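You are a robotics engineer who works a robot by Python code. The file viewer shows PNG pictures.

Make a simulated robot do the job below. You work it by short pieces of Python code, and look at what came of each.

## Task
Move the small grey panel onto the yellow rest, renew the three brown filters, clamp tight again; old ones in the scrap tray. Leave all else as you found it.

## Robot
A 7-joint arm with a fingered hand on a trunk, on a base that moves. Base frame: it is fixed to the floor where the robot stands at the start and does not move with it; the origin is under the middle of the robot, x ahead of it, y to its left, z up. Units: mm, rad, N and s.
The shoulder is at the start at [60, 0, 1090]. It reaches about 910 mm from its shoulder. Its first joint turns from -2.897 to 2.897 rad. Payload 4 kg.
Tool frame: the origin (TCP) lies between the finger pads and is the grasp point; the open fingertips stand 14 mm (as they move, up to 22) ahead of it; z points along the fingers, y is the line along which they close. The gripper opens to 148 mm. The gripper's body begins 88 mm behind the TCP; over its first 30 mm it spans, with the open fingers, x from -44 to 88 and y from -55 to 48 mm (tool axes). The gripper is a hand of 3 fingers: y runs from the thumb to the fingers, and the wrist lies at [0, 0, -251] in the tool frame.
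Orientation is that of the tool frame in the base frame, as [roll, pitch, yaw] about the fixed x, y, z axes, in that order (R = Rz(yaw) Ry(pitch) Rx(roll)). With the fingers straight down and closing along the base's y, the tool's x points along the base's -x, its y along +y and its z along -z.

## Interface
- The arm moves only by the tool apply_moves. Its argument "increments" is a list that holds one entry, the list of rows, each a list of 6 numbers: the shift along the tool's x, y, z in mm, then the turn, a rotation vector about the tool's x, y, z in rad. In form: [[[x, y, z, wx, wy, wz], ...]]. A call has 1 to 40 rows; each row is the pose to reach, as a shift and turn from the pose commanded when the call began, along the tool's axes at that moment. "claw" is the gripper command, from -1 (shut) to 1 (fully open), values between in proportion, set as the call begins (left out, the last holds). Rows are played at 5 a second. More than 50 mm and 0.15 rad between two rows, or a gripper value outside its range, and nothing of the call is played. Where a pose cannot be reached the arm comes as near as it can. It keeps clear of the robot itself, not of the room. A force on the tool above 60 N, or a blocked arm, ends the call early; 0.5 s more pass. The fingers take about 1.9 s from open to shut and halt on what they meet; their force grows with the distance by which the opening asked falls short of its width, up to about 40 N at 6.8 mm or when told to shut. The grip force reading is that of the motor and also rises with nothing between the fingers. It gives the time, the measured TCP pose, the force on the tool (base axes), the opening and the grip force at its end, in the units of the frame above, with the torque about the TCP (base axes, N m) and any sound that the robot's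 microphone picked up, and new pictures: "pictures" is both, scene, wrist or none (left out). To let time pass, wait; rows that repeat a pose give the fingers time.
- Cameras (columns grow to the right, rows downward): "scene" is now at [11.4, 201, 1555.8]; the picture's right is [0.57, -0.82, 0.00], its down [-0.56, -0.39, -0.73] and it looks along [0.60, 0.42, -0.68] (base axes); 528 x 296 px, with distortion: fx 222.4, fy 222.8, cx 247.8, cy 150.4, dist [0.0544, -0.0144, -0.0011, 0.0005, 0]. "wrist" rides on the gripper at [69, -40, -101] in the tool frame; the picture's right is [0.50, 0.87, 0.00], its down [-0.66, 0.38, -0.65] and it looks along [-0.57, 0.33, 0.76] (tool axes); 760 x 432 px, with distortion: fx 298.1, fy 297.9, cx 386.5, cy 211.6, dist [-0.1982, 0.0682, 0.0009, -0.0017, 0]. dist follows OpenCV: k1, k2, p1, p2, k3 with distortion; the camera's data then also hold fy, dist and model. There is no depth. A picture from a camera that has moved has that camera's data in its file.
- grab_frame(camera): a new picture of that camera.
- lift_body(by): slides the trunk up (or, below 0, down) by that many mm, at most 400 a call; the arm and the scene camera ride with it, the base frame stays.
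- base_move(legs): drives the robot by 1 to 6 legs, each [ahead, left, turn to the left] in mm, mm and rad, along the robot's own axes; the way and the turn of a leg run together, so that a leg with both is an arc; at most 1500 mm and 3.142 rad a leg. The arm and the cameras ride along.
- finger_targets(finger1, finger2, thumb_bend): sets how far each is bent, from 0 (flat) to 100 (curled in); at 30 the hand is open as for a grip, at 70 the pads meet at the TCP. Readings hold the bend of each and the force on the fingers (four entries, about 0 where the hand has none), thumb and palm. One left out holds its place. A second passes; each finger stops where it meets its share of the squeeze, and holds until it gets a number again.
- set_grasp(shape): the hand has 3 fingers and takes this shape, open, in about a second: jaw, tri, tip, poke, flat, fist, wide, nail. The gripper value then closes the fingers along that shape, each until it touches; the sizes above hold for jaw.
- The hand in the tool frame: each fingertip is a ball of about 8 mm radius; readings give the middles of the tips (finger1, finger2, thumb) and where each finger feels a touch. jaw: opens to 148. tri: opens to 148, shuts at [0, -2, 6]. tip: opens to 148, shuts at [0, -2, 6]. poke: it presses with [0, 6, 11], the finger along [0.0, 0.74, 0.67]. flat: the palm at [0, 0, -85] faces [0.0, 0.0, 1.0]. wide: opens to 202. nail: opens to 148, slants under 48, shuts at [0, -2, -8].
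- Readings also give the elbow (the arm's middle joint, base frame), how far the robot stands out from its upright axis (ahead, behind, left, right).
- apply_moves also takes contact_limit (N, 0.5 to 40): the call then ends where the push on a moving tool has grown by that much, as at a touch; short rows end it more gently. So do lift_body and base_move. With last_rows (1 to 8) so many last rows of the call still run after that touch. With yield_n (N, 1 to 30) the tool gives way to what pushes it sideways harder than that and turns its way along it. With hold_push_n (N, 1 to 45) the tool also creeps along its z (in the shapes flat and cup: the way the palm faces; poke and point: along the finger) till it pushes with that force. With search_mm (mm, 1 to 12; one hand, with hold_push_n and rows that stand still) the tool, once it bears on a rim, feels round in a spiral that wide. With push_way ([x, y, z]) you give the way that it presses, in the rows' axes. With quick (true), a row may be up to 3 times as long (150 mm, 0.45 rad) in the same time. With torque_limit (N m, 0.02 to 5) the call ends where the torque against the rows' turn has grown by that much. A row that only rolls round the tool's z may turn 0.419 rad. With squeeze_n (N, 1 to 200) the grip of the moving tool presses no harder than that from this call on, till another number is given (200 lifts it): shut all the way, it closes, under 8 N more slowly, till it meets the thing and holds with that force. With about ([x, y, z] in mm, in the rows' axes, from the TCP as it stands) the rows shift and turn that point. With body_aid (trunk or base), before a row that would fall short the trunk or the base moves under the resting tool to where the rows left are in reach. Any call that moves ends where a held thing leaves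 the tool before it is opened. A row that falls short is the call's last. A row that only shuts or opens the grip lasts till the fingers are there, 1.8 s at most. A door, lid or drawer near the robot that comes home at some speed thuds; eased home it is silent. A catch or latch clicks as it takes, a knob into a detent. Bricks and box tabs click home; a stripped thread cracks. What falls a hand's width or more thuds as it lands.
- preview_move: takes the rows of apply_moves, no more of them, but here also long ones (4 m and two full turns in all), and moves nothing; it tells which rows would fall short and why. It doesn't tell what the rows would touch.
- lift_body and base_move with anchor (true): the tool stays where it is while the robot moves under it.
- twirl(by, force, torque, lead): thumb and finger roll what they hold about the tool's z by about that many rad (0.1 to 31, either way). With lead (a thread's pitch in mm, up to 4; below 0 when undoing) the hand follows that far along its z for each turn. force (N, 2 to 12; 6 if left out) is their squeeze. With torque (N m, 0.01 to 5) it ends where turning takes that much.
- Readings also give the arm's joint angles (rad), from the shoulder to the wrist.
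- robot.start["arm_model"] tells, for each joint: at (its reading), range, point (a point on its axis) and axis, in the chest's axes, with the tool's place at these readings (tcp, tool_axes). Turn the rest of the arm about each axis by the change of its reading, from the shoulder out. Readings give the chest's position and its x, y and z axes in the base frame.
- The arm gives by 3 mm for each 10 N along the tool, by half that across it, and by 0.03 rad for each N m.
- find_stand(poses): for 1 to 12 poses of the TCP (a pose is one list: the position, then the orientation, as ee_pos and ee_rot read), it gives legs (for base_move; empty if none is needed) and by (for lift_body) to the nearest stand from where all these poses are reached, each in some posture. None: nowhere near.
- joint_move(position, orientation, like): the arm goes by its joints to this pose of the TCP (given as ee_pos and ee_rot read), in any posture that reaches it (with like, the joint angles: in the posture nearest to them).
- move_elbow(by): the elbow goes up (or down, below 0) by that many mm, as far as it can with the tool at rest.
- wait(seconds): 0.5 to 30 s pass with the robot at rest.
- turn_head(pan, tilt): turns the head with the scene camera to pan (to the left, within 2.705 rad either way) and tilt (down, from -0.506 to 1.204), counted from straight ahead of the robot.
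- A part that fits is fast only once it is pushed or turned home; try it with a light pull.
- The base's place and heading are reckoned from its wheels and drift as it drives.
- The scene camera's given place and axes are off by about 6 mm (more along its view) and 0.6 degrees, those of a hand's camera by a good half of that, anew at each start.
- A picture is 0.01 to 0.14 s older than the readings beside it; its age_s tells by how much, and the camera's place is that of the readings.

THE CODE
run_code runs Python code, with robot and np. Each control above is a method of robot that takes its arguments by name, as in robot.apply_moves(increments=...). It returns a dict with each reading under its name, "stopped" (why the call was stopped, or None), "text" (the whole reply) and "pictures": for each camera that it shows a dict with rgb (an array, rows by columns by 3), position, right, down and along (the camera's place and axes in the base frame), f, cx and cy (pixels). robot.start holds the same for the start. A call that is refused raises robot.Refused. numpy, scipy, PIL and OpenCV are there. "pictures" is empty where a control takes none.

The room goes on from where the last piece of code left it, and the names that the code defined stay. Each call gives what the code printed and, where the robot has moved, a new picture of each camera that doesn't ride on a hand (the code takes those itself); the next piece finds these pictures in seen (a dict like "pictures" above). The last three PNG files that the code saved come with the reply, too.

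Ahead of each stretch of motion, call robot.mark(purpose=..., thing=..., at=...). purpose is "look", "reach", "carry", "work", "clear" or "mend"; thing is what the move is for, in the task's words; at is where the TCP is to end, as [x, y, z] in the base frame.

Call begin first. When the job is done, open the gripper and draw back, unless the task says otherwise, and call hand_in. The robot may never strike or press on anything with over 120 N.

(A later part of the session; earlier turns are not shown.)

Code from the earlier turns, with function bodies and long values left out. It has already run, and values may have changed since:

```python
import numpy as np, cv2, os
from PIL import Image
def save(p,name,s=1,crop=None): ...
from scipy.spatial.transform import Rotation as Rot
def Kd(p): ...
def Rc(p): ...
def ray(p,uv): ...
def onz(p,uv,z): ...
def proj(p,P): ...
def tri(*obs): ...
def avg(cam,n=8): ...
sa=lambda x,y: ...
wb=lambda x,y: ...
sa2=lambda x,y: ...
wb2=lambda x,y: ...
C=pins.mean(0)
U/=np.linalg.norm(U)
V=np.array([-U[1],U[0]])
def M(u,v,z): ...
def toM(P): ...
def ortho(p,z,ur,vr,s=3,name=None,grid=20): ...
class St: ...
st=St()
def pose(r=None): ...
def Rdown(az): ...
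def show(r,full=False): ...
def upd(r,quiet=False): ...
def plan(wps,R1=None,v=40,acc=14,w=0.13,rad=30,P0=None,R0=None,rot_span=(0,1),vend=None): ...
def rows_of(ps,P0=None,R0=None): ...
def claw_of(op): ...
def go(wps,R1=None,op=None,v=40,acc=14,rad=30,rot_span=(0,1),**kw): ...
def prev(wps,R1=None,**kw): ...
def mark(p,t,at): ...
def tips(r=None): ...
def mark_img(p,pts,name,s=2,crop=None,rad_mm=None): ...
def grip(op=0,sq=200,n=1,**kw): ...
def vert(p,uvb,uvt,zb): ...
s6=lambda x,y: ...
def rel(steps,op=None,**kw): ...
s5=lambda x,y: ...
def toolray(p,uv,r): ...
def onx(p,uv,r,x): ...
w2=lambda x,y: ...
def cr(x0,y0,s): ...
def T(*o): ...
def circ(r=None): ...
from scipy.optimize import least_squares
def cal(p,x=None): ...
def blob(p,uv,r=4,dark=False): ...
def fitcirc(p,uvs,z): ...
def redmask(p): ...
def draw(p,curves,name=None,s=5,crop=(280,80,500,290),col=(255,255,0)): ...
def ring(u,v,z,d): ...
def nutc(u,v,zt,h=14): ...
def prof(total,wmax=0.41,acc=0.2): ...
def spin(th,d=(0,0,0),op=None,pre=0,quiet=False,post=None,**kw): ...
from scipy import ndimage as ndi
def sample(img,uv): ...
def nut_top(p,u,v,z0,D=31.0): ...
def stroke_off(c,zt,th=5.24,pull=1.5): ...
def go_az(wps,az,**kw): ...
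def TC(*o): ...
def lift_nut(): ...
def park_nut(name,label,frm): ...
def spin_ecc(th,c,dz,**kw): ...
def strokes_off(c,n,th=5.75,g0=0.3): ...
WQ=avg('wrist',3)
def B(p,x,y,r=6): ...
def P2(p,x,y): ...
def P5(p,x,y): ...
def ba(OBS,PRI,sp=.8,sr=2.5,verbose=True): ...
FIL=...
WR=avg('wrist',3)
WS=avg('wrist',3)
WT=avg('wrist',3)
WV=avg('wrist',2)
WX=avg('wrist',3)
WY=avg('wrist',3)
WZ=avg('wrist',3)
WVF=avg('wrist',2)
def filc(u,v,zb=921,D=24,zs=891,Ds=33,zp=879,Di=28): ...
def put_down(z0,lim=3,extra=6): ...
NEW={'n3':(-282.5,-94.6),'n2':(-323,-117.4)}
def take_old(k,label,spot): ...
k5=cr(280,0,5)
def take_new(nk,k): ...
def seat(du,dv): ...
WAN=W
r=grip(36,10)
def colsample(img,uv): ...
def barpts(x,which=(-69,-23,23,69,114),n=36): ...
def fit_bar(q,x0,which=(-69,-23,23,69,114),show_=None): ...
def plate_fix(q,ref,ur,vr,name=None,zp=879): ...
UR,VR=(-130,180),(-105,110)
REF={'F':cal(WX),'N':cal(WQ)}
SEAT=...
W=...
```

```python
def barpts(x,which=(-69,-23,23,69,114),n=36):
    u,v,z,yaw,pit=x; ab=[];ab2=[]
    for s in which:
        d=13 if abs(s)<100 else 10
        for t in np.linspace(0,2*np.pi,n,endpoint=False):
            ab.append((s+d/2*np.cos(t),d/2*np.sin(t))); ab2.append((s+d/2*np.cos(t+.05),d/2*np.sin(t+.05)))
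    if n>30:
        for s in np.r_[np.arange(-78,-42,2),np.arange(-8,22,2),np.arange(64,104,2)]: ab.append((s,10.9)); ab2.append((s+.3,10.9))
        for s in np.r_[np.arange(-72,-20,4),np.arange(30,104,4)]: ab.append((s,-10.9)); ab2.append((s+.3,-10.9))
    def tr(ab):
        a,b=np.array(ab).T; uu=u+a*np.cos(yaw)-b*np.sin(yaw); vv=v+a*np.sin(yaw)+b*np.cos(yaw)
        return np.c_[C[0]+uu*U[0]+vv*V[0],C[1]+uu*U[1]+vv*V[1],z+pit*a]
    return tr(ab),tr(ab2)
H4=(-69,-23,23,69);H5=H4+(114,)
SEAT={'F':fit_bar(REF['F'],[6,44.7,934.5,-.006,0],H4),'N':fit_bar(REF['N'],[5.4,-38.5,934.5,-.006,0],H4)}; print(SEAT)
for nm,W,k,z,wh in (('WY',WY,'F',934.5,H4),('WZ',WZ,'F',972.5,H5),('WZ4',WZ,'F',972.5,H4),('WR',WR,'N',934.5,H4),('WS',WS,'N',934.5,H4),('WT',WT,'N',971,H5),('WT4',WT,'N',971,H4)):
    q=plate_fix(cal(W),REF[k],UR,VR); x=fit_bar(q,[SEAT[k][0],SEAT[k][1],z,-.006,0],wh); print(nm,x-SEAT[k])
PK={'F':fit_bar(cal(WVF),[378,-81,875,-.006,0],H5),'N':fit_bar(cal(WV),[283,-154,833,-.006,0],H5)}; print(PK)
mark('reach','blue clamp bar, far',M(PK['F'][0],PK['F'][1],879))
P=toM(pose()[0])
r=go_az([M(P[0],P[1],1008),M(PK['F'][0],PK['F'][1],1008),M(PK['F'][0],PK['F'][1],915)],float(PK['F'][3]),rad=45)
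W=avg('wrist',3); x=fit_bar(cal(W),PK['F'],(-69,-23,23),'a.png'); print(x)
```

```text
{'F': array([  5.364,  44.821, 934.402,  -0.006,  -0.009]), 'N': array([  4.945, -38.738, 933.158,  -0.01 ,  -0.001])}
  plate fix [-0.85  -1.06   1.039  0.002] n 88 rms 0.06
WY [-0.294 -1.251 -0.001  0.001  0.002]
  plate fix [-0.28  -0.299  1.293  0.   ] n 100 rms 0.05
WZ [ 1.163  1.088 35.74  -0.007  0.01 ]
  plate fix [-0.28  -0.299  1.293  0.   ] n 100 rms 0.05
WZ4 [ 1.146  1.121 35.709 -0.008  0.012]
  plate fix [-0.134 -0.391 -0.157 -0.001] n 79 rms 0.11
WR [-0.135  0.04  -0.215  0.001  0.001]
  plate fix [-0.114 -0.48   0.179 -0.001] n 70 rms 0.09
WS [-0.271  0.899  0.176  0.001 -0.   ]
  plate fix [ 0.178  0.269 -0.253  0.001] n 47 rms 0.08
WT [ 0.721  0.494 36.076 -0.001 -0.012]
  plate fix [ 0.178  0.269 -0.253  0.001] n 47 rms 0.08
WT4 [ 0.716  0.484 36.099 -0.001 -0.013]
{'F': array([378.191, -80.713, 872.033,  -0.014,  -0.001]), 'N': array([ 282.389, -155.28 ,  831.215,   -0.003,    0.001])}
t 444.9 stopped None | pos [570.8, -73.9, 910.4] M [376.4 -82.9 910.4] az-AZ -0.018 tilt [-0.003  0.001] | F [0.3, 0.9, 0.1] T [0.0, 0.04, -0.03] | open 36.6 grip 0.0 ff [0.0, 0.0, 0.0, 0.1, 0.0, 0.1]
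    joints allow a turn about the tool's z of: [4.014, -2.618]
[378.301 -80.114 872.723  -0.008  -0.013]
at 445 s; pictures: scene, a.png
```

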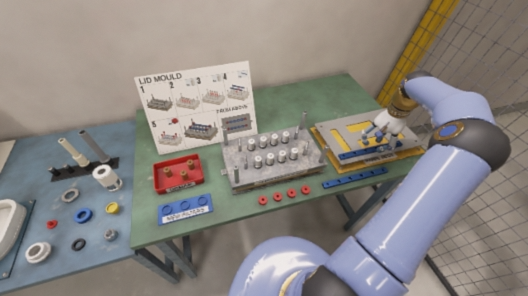

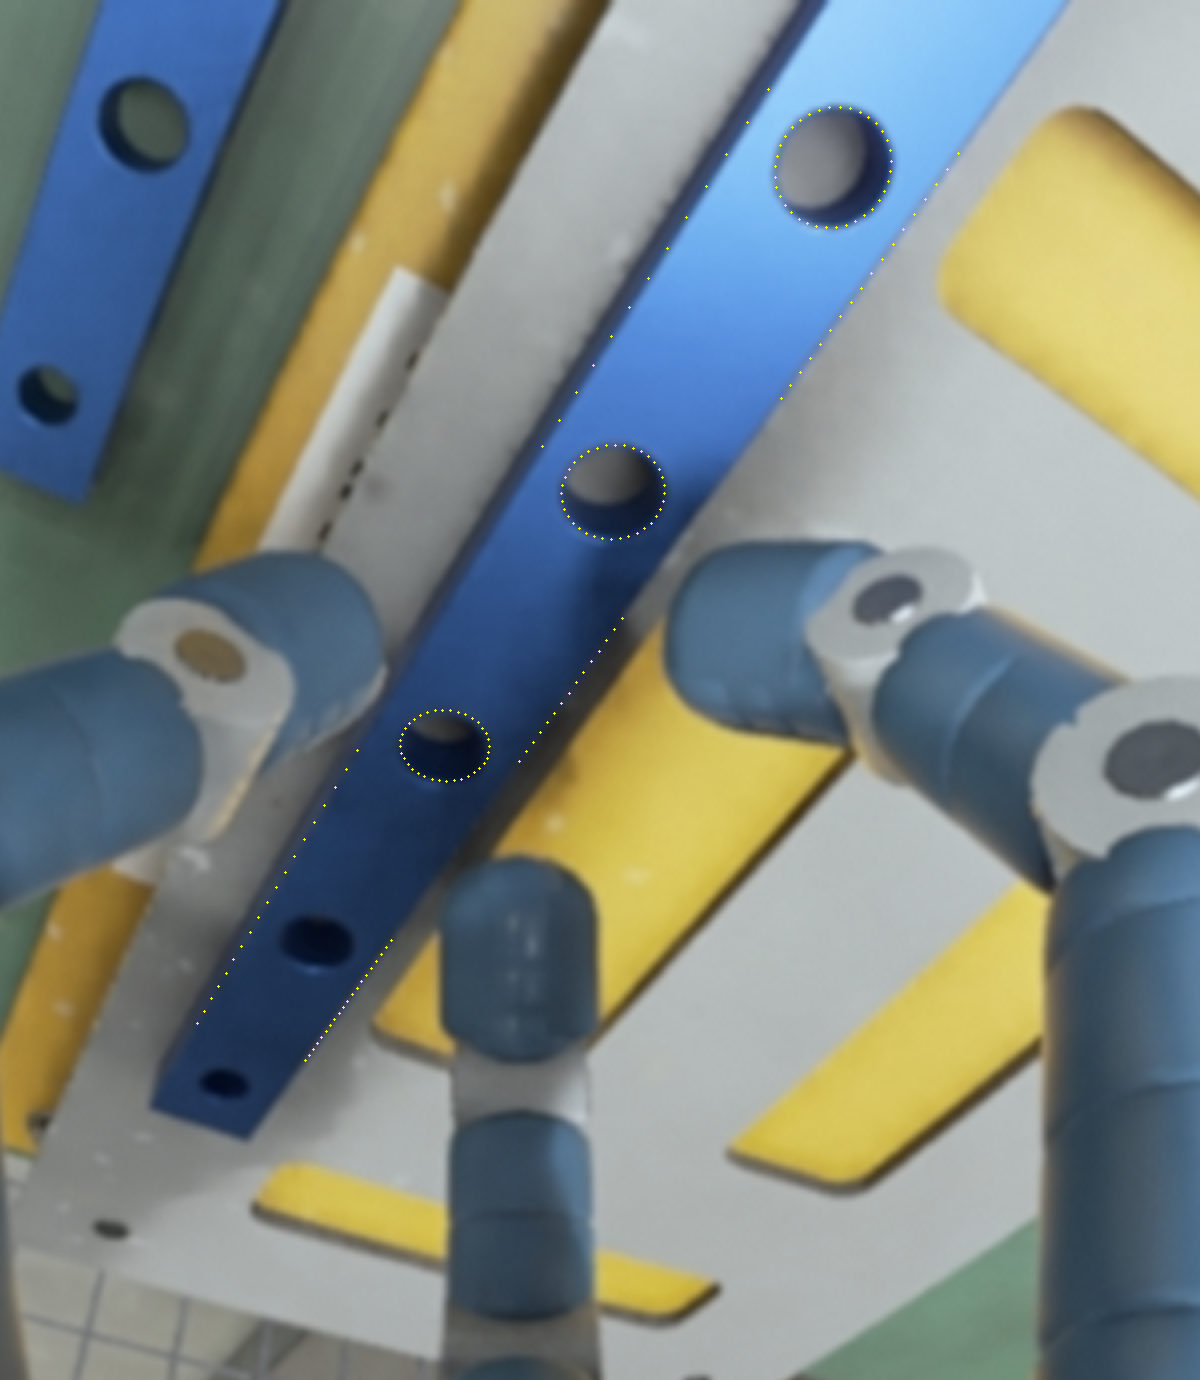

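```python
r=go_az([M(378.3,-80.5,878)],-0.011,op=84,contact_limit=3)
W=avg('wrist',3); x=fit_bar(cal(W),PK['F'],H5,'a.png'); print(x,'bar top in tool z',toM(pose()[0])[2]-x[2])
```

```text
t 446.7 stopped None | pos [574.9, -76.8, 881.3] M [380.3 -79.7 881.3] az-AZ -0.009 tilt [-0.002  0.002] | F [0.7, 0.0, 1.3] T [0.0, 0.0, 0.01] | open 84.1 grip 0.1 ff [0.0, 0.0, 0.0, 0.0, 0.0, 0.0]
    joints allow a turn about the tool's z of: [4.189, -2.618]
[377.908 -80.395 872.288  -0.013   0.   ] bar top in tool z 9.012165203077302
at 447 s; pictures: scene, a.png
```

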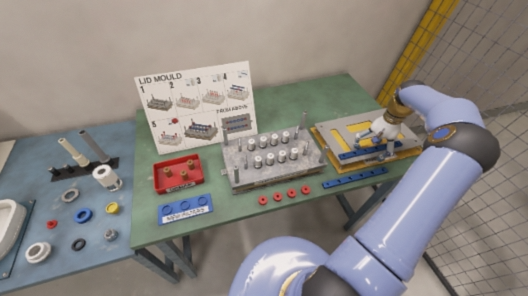

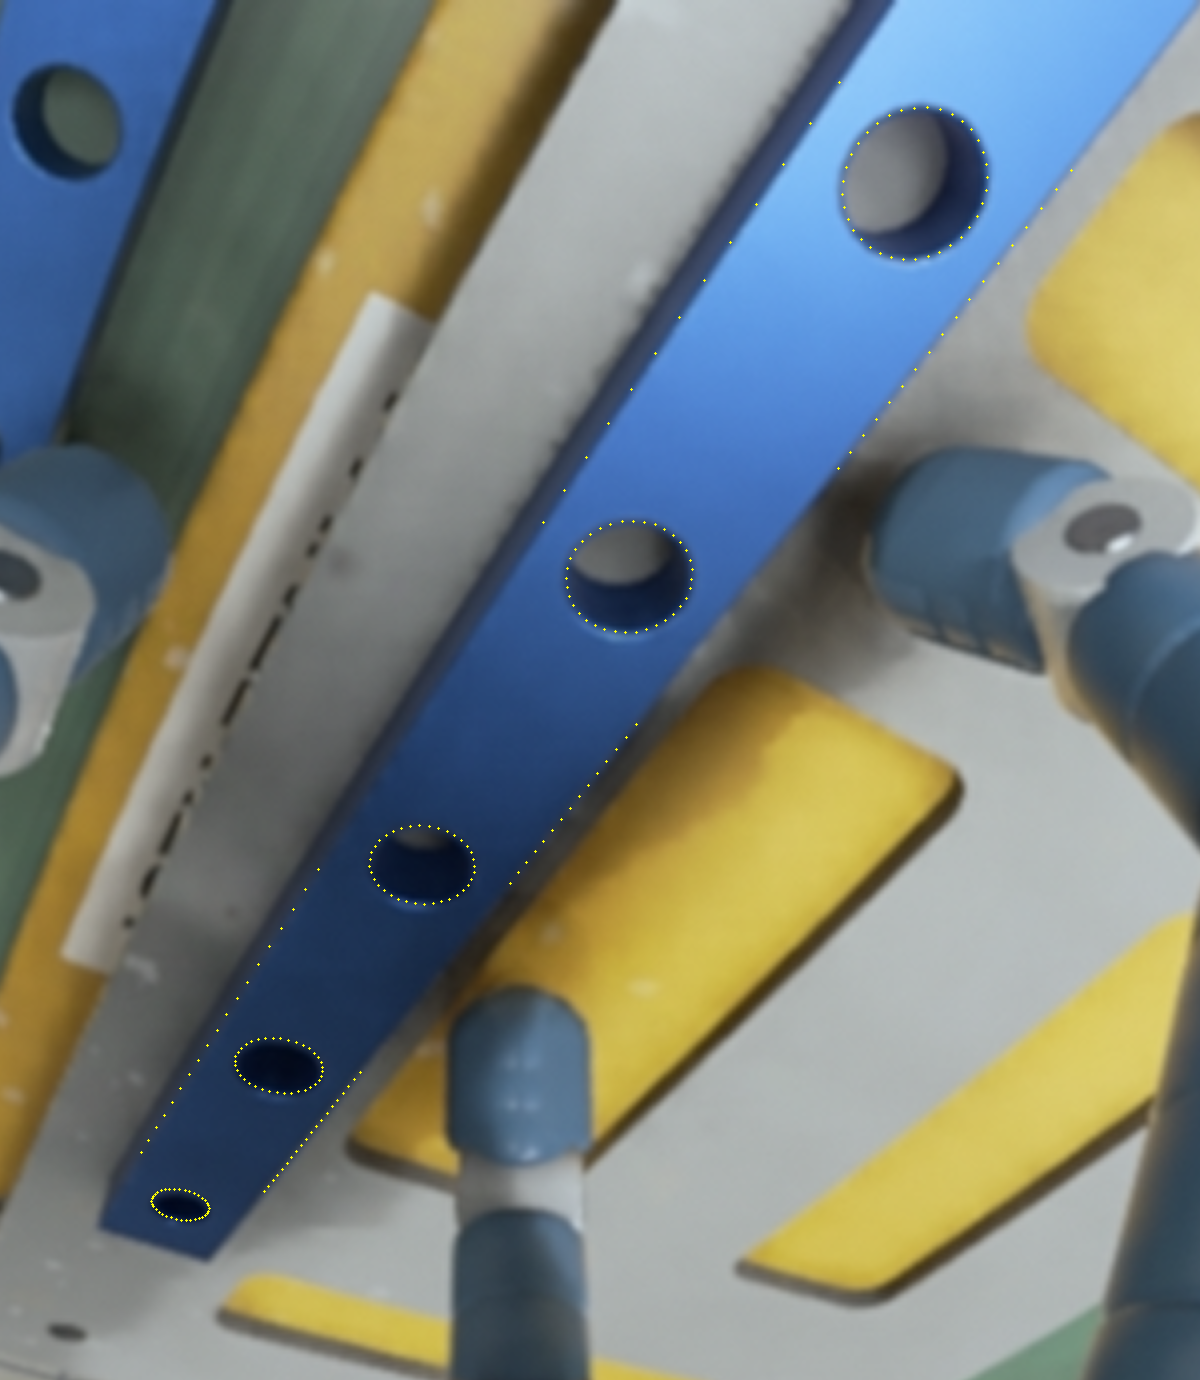

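```python
r=rel([(-1,0,-2),(-1.5,0,-4)],contact_limit=3)
W=avg('wrist',3); x=fit_bar(cal(W),PK['F'],H5); print(x,'bar top in tool z',toM(pose()[0])[2]-x[2])
r=upd(robot.finger_targets(finger1=58,finger2=58,thumb_bend=75),True)
r=upd(robot.wait(seconds=1.0)); print(r['fingertips'],r['bend'])
W=avg('wrist',3); x=fit_bar(cal(W),PK['F'],H5,'a.png'); print(x,x[:3]-toM(pose()[0]))
```

```text
t 447.4 stopped None | pos [575.4, -74.9, 878.1] M [378.6 -78.7 878.1] az-AZ -0.009 tilt [-0.002  0.002] | F [-1.2, 0.0, -0.2] T [-0.01, -0.03, -0.02] | open 84.1 grip 0.1 ff [0.0, 0.0, 0.1, 0.0, 0.1, 0.0]
    joints allow a turn about the tool's z of: [4.189, -2.618]
[378.836 -79.93  873.023  -0.015  -0.001] bar top in tool z 5.076815940803158
t 449.7 stopped None | pos [573.7, -73.9, 877.0] M [377.1 -80.1 877. ] az-AZ -0.009 tilt [-0.005  0.001] | F [-3.0, 0.6, 0.9] T [0.01, 0.07, -0.05] | open 31.1 grip 2.7 ff [0.6, 0.4, 0.0, 0.0, 4.7, 0.0]
    mean force: [-2.93, -0.22, 1.04]
    touch: [[28.4, 9.3, 6.2], [-27.6, 8.0, 6.4], [1.3, -20.9, 15.5]]
[[28.4, 16.2, 6.3], [-28.1, 16.6, 5.9], [-0.4, -19.7, 8.4]] [57.0, 57.0, 66.0]
[378.522 -83.1   873.039  -0.014  -0.003] [ 1.422 -3.    -3.961]
at 450 s; pictures: scene, a.png
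```

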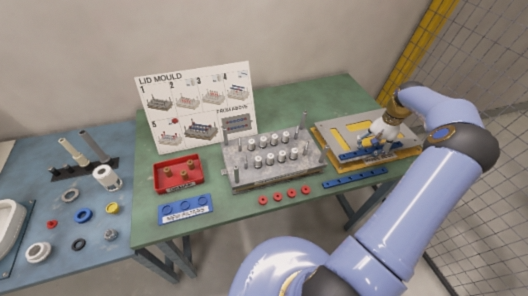

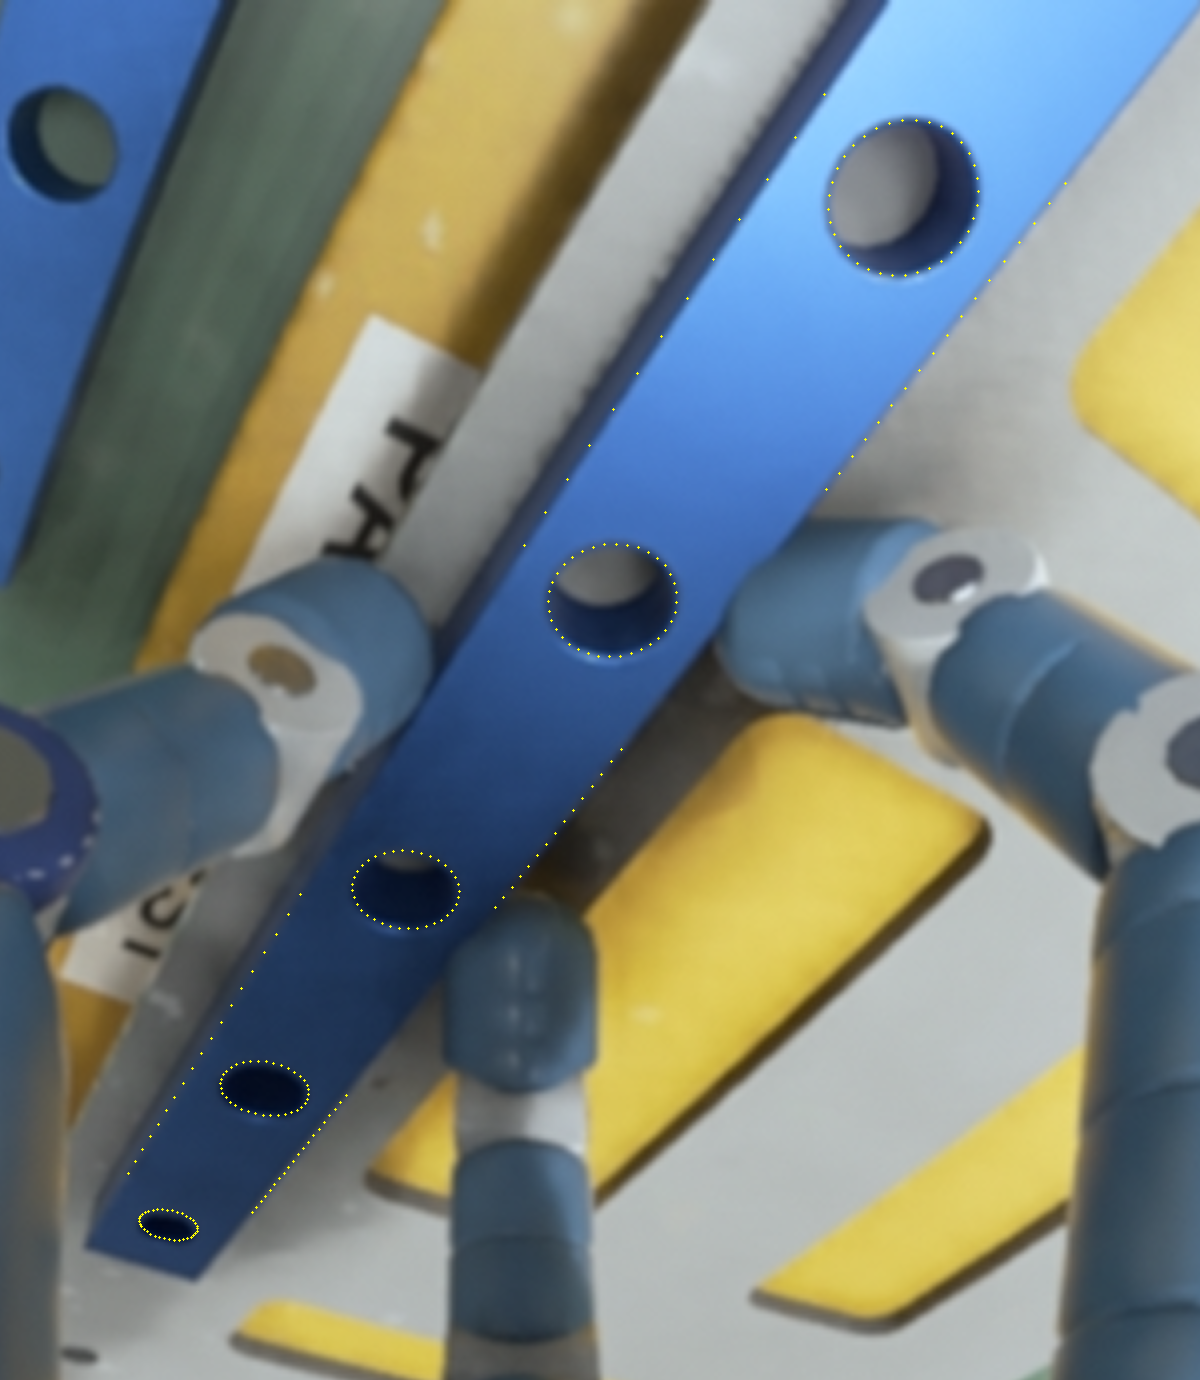

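```python
r=rel([(0,0,1),(0,0,1),(0,0,1)]); print(r['fingertips'],r['bend'])
W=avg('wrist',3); x=fit_bar(cal(W),PK['F'],H5,'a.png'); print(x,x[:3]-toM(pose()[0]))
```

```text
t 450.4 stopped None | pos [573.2, -73.4, 876.5] M [376.5 -80.5 876.5] az-AZ -0.009 tilt [-0.004  0.001] | F [-2.2, 0.4, 0.0] T [0.02, 0.0, 0.01] | open 30.4 grip 2.6 ff [0.7, 0.7, 0.0, 0.0, 3.0, 0.1]
    mean force: [-2.49, -0.3, 0.44]
    touch: [[28.2, 8.4, 6.0], [-27.0, 9.3, 4.7], [-1.5, -18.7, 12.7]]
    joints allow a turn about the tool's z of: [4.189, -2.618]
[[28.4, 16.2, 6.3], [-28.9, 16.4, 4.6], [-0.6, -20.5, 8.2]] [57.0, 57.0, 66.0]
[378.288 -82.856 873.79   -0.013  -0.002] [ 1.788 -2.356 -2.71 ]
at 450 s; pictures: scene, a.png
```

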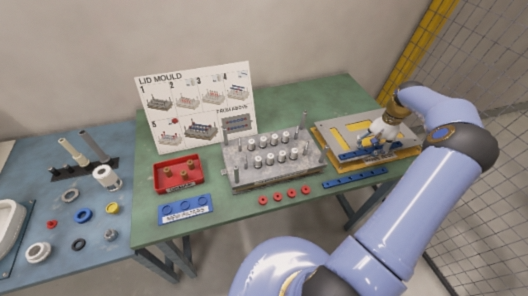

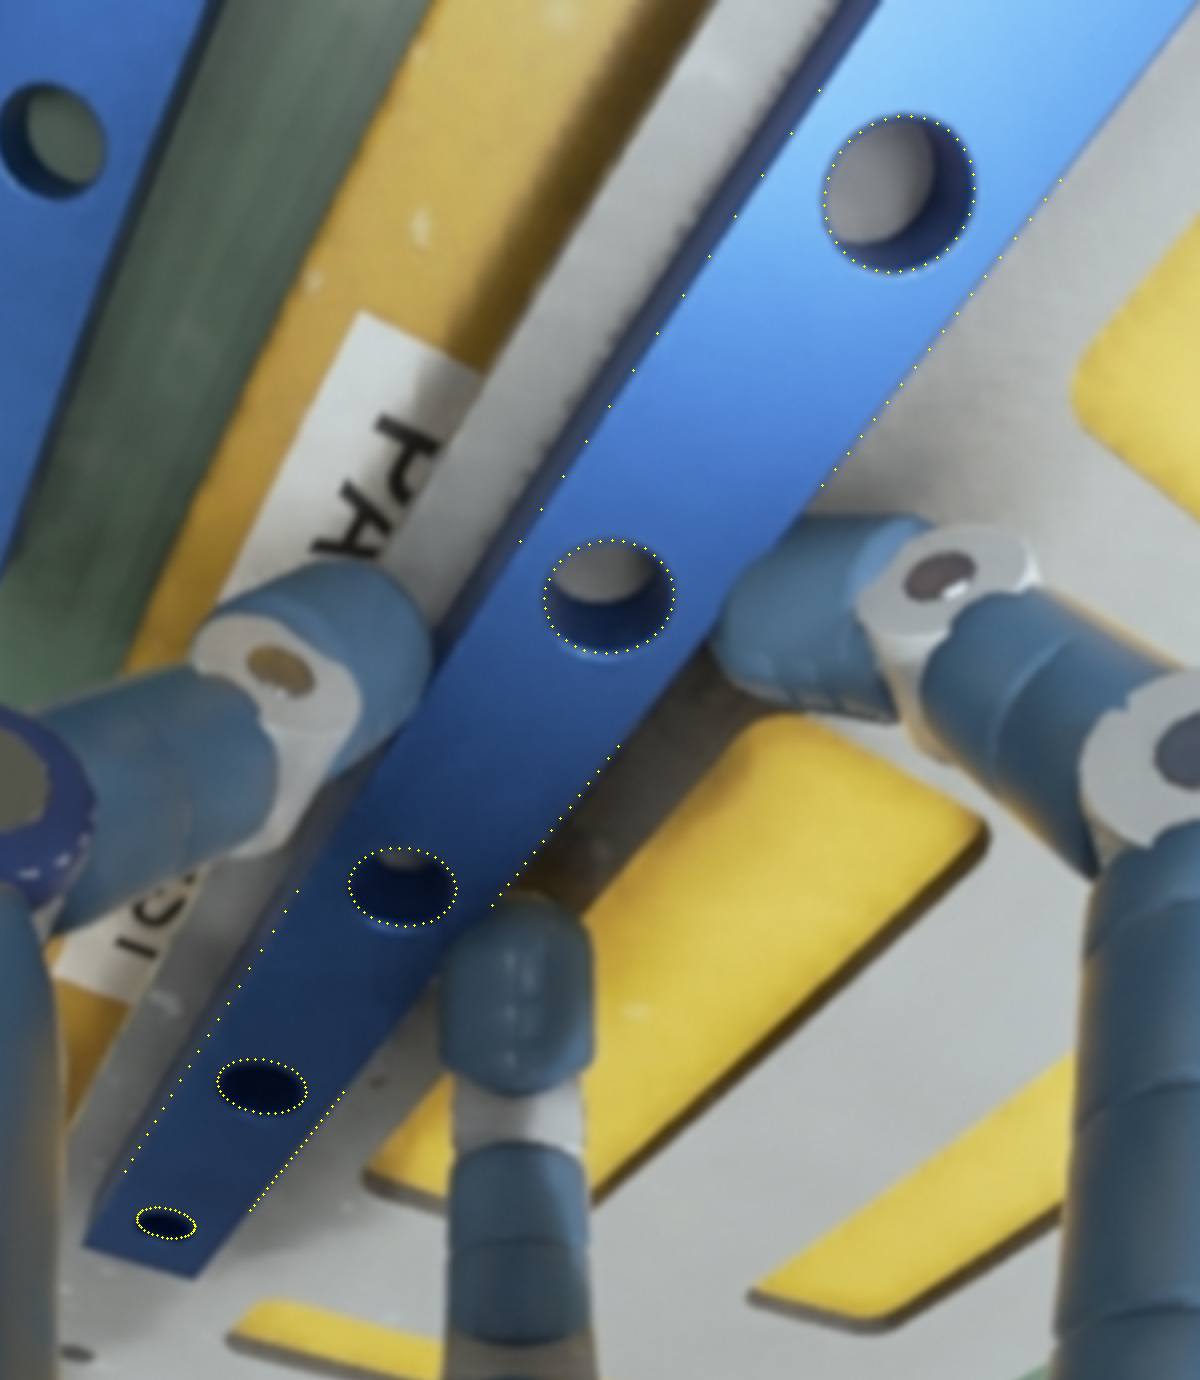

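```python
mark('carry','blue clamp bar, far',M(5.4,44.8,939))
r=rel([(0,0,1.5),(0,0,2.5),(0,0,3.2),(0,0,4),(0,0,5.5),(0,0,8),(0,0,12),(0,0,16)]); print(r['fingertips'],r['bend'])
W=avg('wrist',3); x=fit_bar(cal(W),np.array(PK['F'])+[0,0,14,0,0],H5,'a.png'); print(x,x[:3]-toM(pose()[0]))
```

```text
t 452.4 stopped None | pos [575.8, -73.9, 894.3] M [377.7 -78.1 894.3] az-AZ -0.009 tilt [-0.002  0.002] | F [-0.6, 0.6, -2.6] T [0.02, 0.02, -0.01] | open 29.0 grip 6.6 ff [3.8, 3.3, 0.0, 0.1, 7.0, 0.1]
    touch: [[27.1, 11.8, 7.4], [-28.3, 9.9, 5.0], [0.2, -10.6, 6.6]]
    joints allow a turn about the tool's z of: [4.189, -2.618]
[[26.5, 18.3, 6.9], [-29.3, 15.6, 6.5], [-0.5, -17.1, 6.9]] [57.0, 57.0, 67.0]
[378.189 -77.916 887.761  -0.046   0.009] [ 0.489  0.184 -6.539]
at 452 s; pictures: scene, a.png
```

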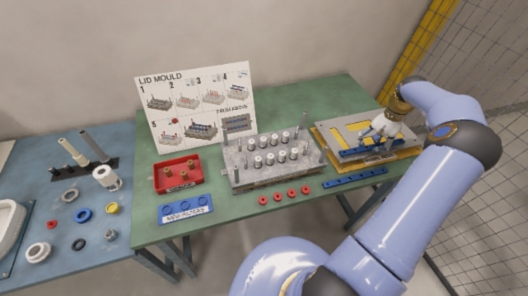

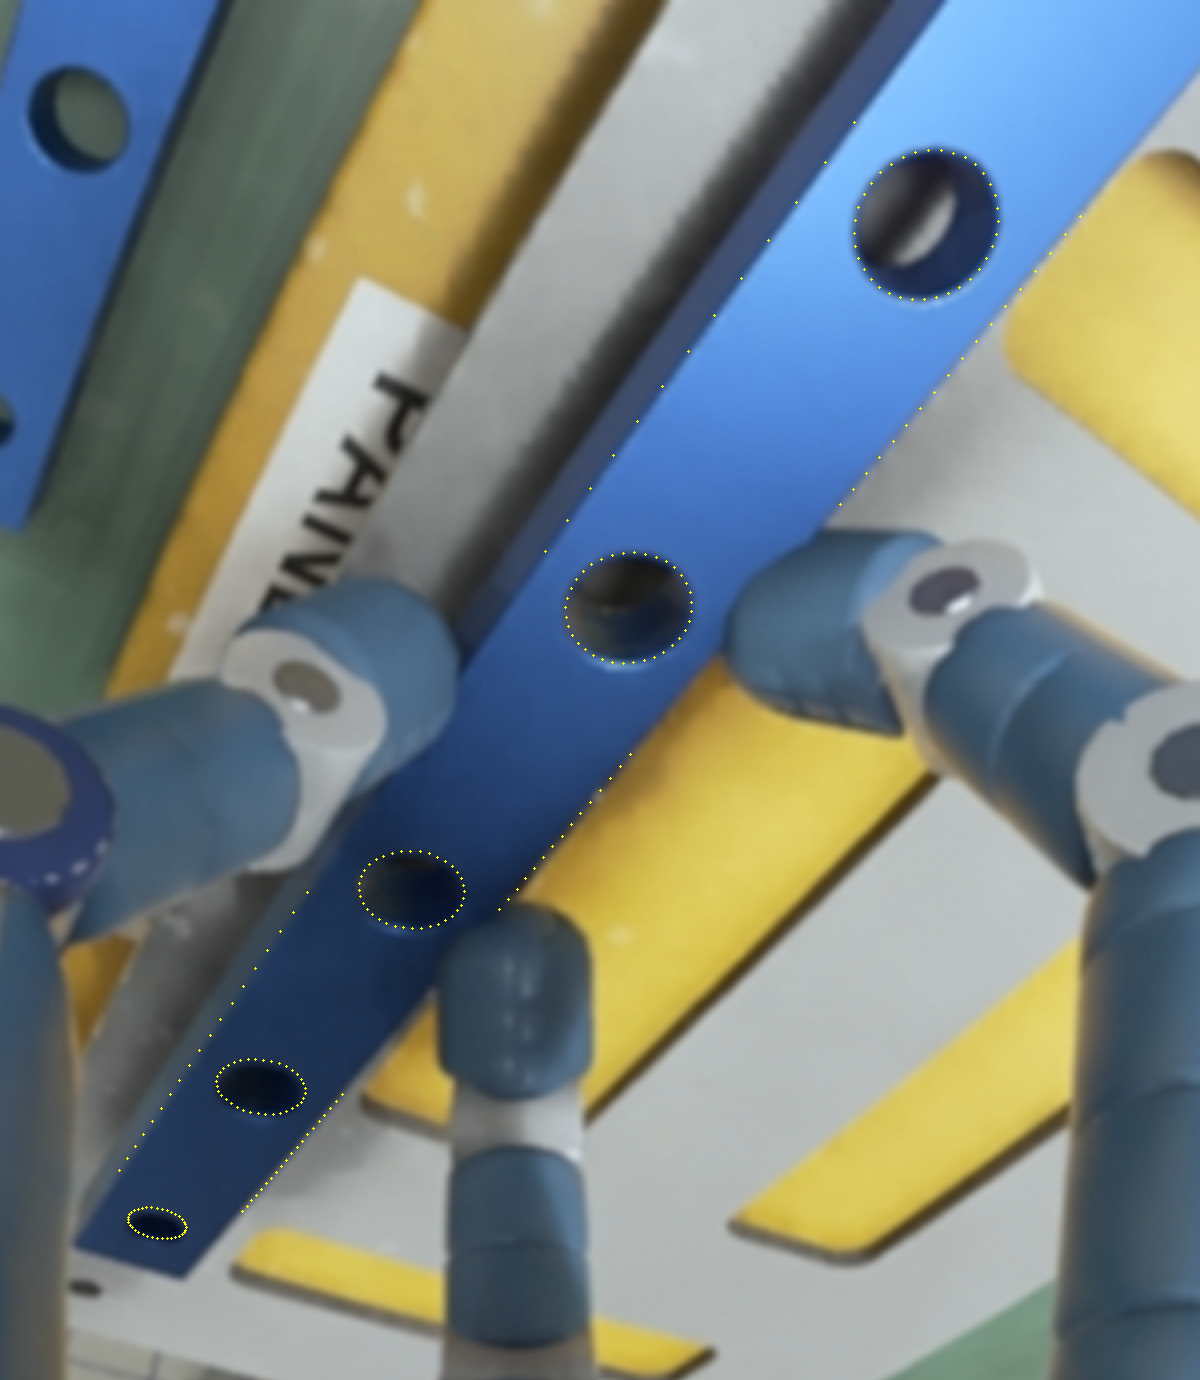

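```python
WBA=W; xBA=x
def side_angle(q,x):
    """profile across the near side face: returns the spot (b) where its lower edge appears, on the top's plane"""
    img=q['rgb'].astype(float); out=[]
    u,v,z,yaw,pit=x
    bs=np.arange(-22,16,.1); prof_=0
    for a in np.arange(-58,-34,1.5):
        Pp=np.array([M(u+a*np.cos(yaw)-b*np.sin(yaw),v+a*np.sin(yaw)+b*np.cos(yaw),z+pit*a) for b in bs])
        prof_=prof_+colsample(img,proj(q,Pp))
    g=np.linalg.norm(np.gradient(ndi.gaussian_filter1d(np.log(prof_+300),2,axis=0),axis=0),axis=1)
    pk=[i for i in range(1,len(g)-1) if g[i]>g[i-1] and g[i]>=g[i+1] and g[i]>.15*g.max()]
    o=toM(q['position']); 
    return [round(float(bs[i]),1) for i in pk],'cam b,h',round(o[1]-v+yaw*-(o[0]-u),1),round(o[2]-z,1)
print('now',side_angle(cal(WBA),xBA))
for nm,W_,x0 in (('flat F',WVF,PK['F']),('flat N',WV,PK['N']),('WZ',WZ,[6,45,970,-.01,0]),('WT',WT,[6,-38,970,-.01,0]),('WR',WR,SEAT['N'])):
    print(nm,side_angle(cal(W_),fit_bar(cal(W_),x0,H4)))
```

```text
now ([-18.1, -14.3, -10.7, 10.9], 'cam b,h', np.float64(-43.4), np.float64(107.2))
flat F ([-13.7, -12.6, -10.7, 10.9], 'cam b,h', np.float64(-41.5), np.float64(107.1))
flat N ([-13.7, -10.8, 11.1], 'cam b,h', np.float64(-41.4), np.float64(106.4))
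WZ ([-19.5, -15.7, -14.3, -10.7, 10.8, 14.0], 'cam b,h', np.float64(-42.2), np.float64(107.7))
WT ([-21.4, -13.4, -10.8, 11.0], 'cam b,h', np.float64(-39.7), np.float64(105.0))
WR ([-20.9, -13.7, -10.8, 11.0, 15.4], 'cam b,h', np.float64(-40.2), np.float64(104.9))
at 452 s; pictures: none, as the robot has not moved
```

```python
def bar_off(k,zguess=None,name='a.png',n=3):
    W=avg('wrist',n); q=plate_fix(cal(W),REF[k],UR,VR); P=toM(pose()[0])
    x=fit_bar(q,[P[0]+st.bo[0],P[1]+st.bo[1],P[2]+st.bo[2],-.006,0],H5,name)
    d=x-SEAT[k]; yaw=x[3]-TY[k]
    print('bar - seat: du %.2f dv %.2f dz %.1f yaw %.4f pitch %.4f | ends dv L %.2f R %.2f'%(d[0],d[1],d[2],yaw,x[4],d[1]-114*yaw,d[1]+114*yaw),'in hand',(x[:3]-P).round(1))
    return d[0],d[1],d[2],yaw,x[4],W,q
TY={'F':-.006,'N':-.007}
st.bo=np.array([.5,.2,-6.5])
r=go_az([M(377.7,-78,1014),M(5,44.4,1014),M(5,44.4,980)],0.031,rad=35,v=38,acc=10); print(r['fingertips'])
o=bar_off('F')
```

```text
t 456.5 stopped None | pos [591.3, 316.1, 978.9] M [  6.6  42.8 978.9] az-AZ 0.031 tilt [0.001 0.003] | F [0.6, 0.4, -1.8] T [0.0, 0.03, -0.02] | open 28.5 grip 6.5 ff [3.6, 3.5, 0.0, 0.1, 7.2, 0.1]
    touch: [[26.0, 11.0, 5.5], [-27.6, 9.5, 6.8], [-0.2, -12.7, 6.6]]
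    joints allow a turn about the tool's z of: [3.84, -3.491]
[[27.3, 17.3, 5.6], [-28.8, 15.4, 6.3], [0.0, -16.4, 8.5]]
  plate fix [-0.353 -1.385  0.621 -0.   ] n 86 rms 0.05
bar - seat: du 0.75 dv -3.64 dz 40.2 yaw 0.0144 pitch -0.0067 | ends dv L -5.28 R -1.99 in hand [-0.5 -1.6 -4.3]
at 456 s; pictures: scene, a.png
```

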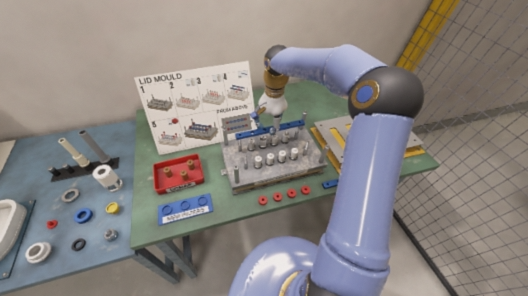

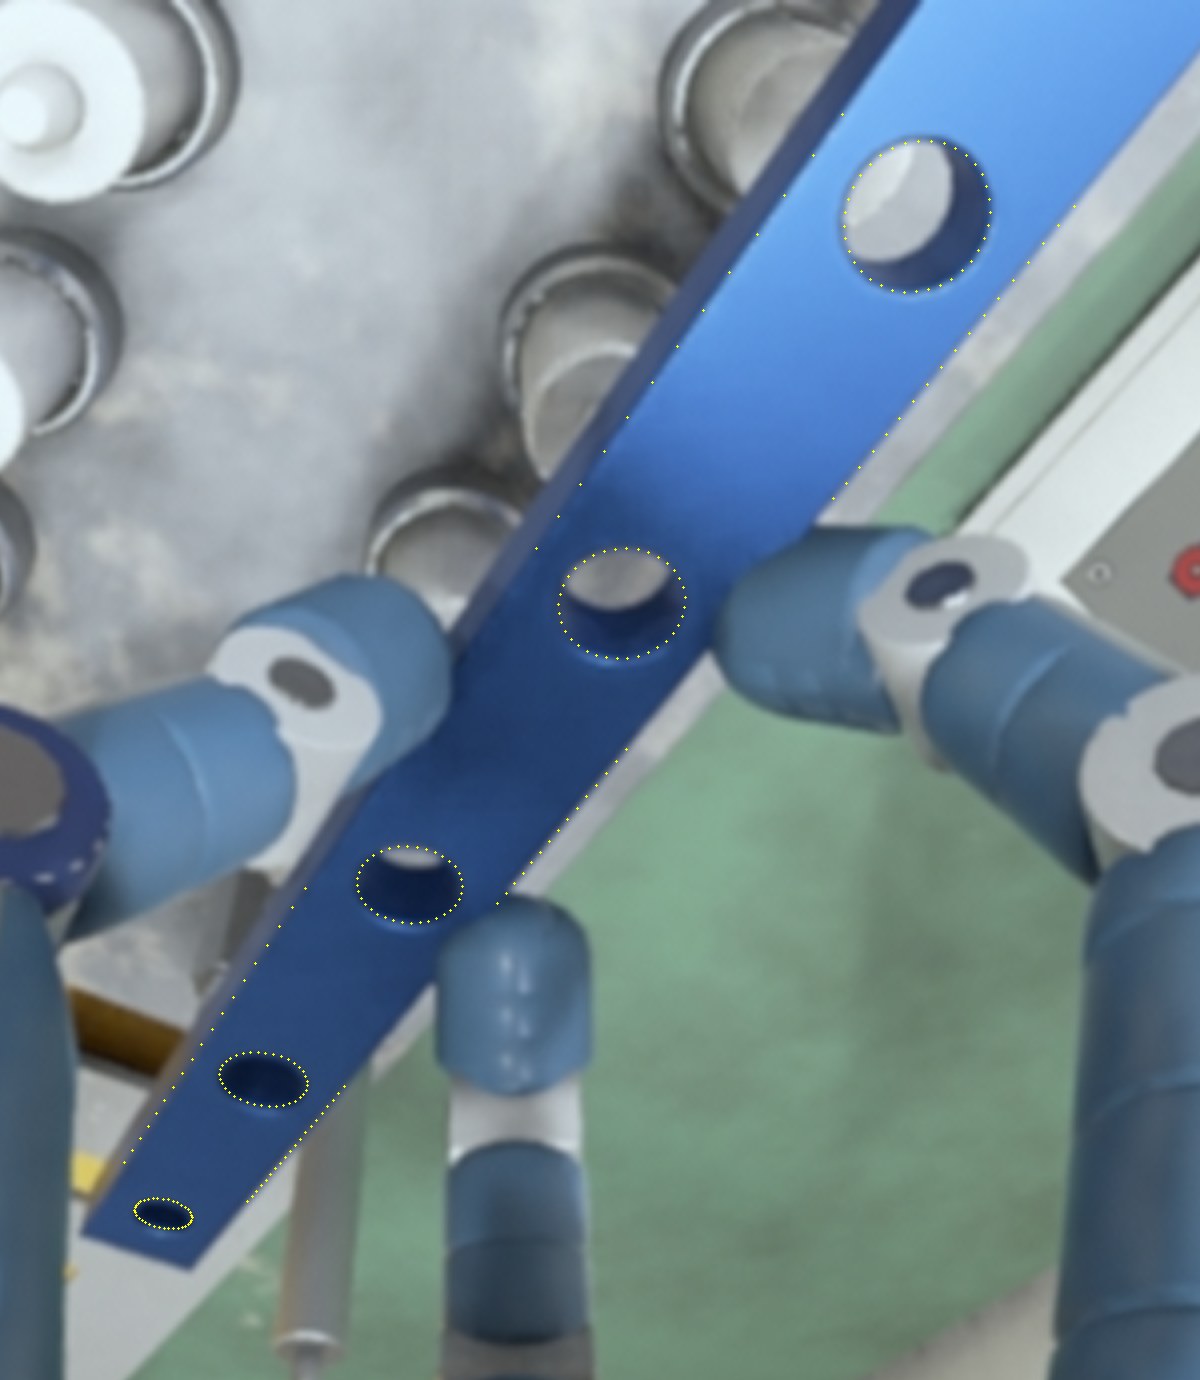

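```python
def nudge(du,dv,dz,dyaw=0,dpit=0,n=2,**kw):
    P,R=pose(); rows=[]
    for i in range(1,n+1):
        g=min(1,i/max(1,n-1)) if n>2 else i/n; h=i/n
        d=np.array([*((du*U+dv*V)*g),dz*h]); w=np.array([*(-dpit*V*g),dyaw*g])
        rows.append([*map(float,R.T@d),*map(float,R.T@w)])
    return upd(robot.apply_moves(increments=[rows],**kw))
r=nudge(-.5,3.3,-5,-.014)
st.bo=np.array([-.3,-.5,-5])
o=bar_off('F')
```

```text
t 457.1 stopped None | pos [594.0, 318.8, 975.2] M [  4.7  46.1 975.2] az-AZ 0.019 tilt [0.001 0.002] | F [-0.5, -0.6, -2.9] T [-0.02, 0.03, 0.02] | open 28.5 grip 7.0 ff [3.7, 3.6, 0.1, 0.0, 7.2, 0.0]
    touch: [[26.5, 11.0, 5.8], [-28.2, 9.1, 6.3], [-0.2, -11.5, 6.9]]
    joints allow a turn about the tool's z of: [3.84, -3.491]
  plate fix [-0.24  -0.27   0.084  0.001] n 91 rms 0.07
bar - seat: du 0.04 dv -0.36 dz 35.0 yaw 0.0020 pitch -0.0059 | ends dv L -0.58 R -0.13 in hand [ 0.7 -1.6 -5.8]
at 457 s; pictures: scene, a.png
```

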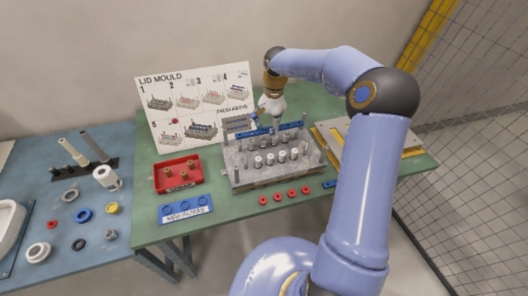

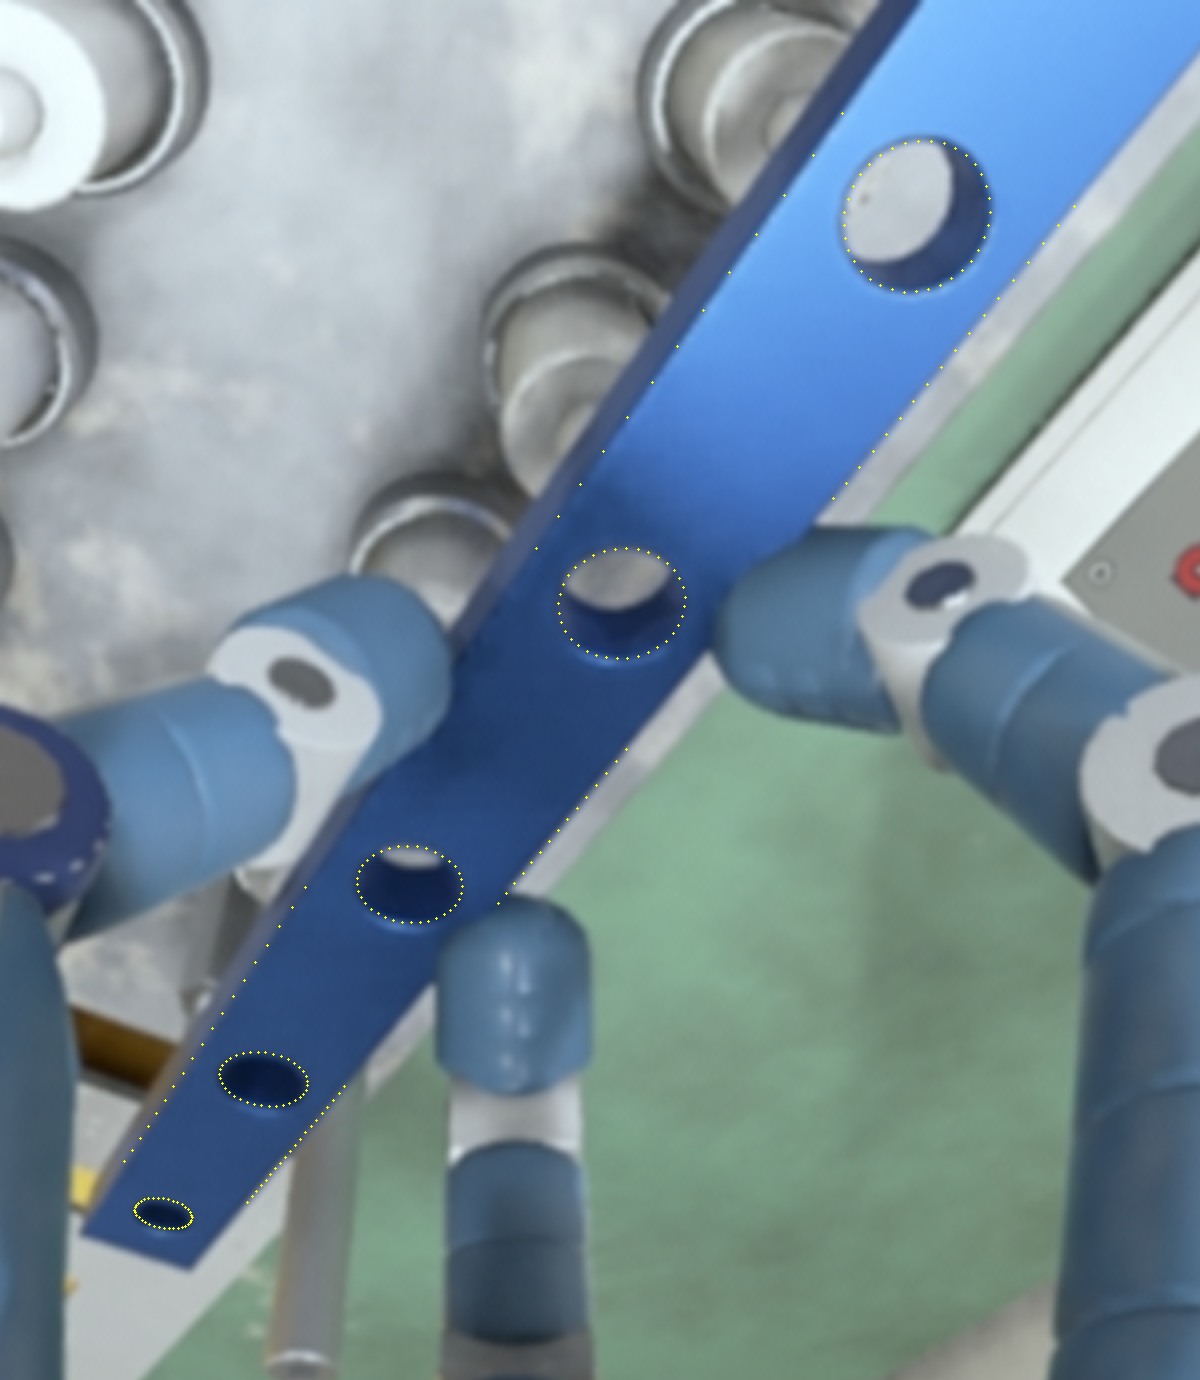

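```python
r=rel([(0,.2,-2),(0,.3,-5),(0,.3,-8),(0,.3,-11)],contact_limit=3)
o=bar_off('F')
```

```text
t 458.2 stopped None | pos [593.8, 319.6, 964.2] M [  3.9  46.1 964.2] az-AZ 0.018 tilt [0.001 0.002] | F [0.1, -1.0, -1.5] T [0.01, -0.02, 0.0] | open 28.5 grip 7.1 ff [3.7, 3.5, 0.0, 0.0, 7.2, 0.0]
    touch: [[27.6, 9.8, 5.9], [-27.6, 9.1, 5.6], [0.5, -12.1, 7.0]]
    joints allow a turn about the tool's z of: [3.84, -3.491]
  plate fix [-1.329 -0.661  1.255 -0.001] n 94 rms 0.05
bar - seat: du -0.14 dv 0.06 dz 24.1 yaw -0.0021 pitch -0.0076 | ends dv L 0.29 R -0.18 in hand [ 1.3 -1.2 -5.7]
at 458 s; pictures: scene, a.png
```

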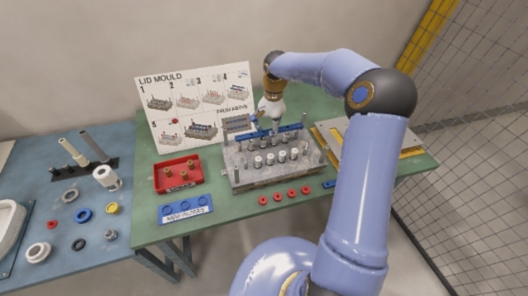

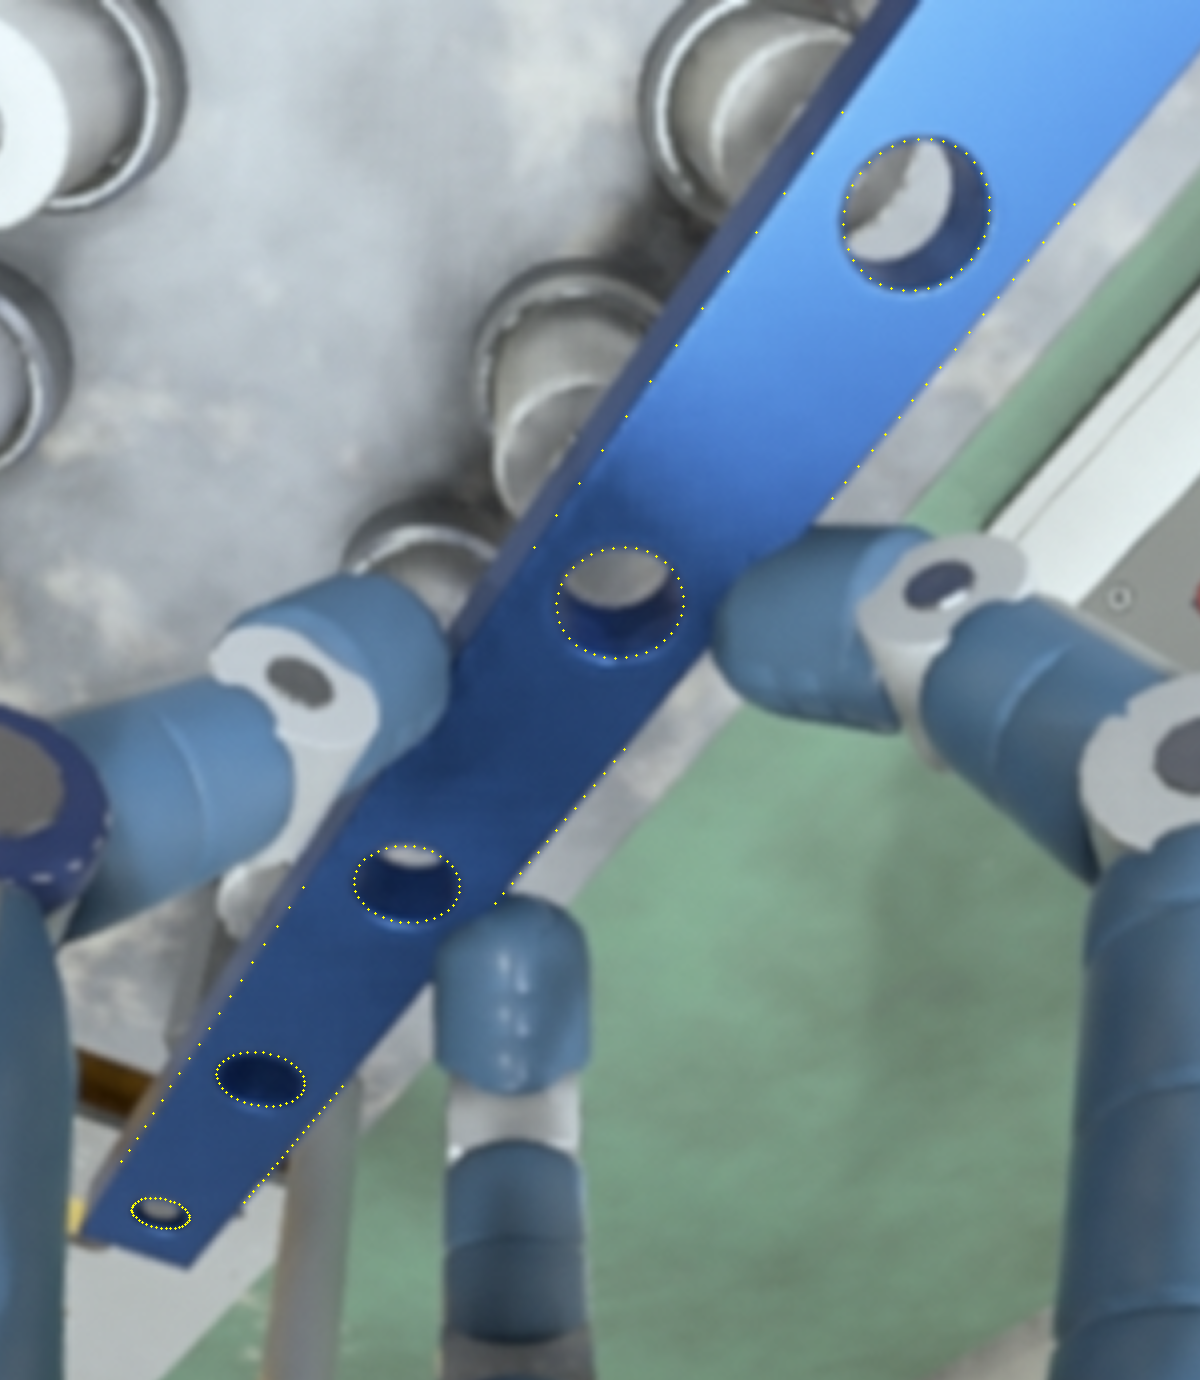

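```python
r=rel([(0,0,-x) for x in (4,9,14,18,21,23,25,27,29)],contact_limit=4)
o=bar_off('F')
```

```text
t 460.6 stopped stopped in row 9: the force on the tool changed by as much as was asked; the commanded pose now lies on the row's line, as far along as the tool got | pos [594.9, 318.7, 938.8] M [  5.1  46.9 938.8] az-AZ 0.019 tilt [0.001 0.002] | F [0.0, -0.9, -0.3] T [-0.03, -0.01, 0.03] | open 28.4 grip 7.7 ff [3.9, 3.7, 0.0, 0.0, 7.8, 0.0]
    touch: [[27.1, 9.8, 5.7], [-27.8, 9.0, 6.2], [0.9, -11.6, 7.2]]
    joints allow a turn about the tool's z of: [3.84, -3.491]
    stopped in row 9: the force on the tool changed by as much as was asked; the commanded pose now lies on the row's line, as far along as the tool got
  plate fix [-0.07  -0.78   1.322  0.   ] n 89 rms 0.05
bar - seat: du 0.73 dv 0.71 dz -0.0 yaw -0.0007 pitch -0.0027 | ends dv L 0.79 R 0.63 in hand [ 1.  -1.4 -4.4]
at 461 s; pictures: scene, a.png
```

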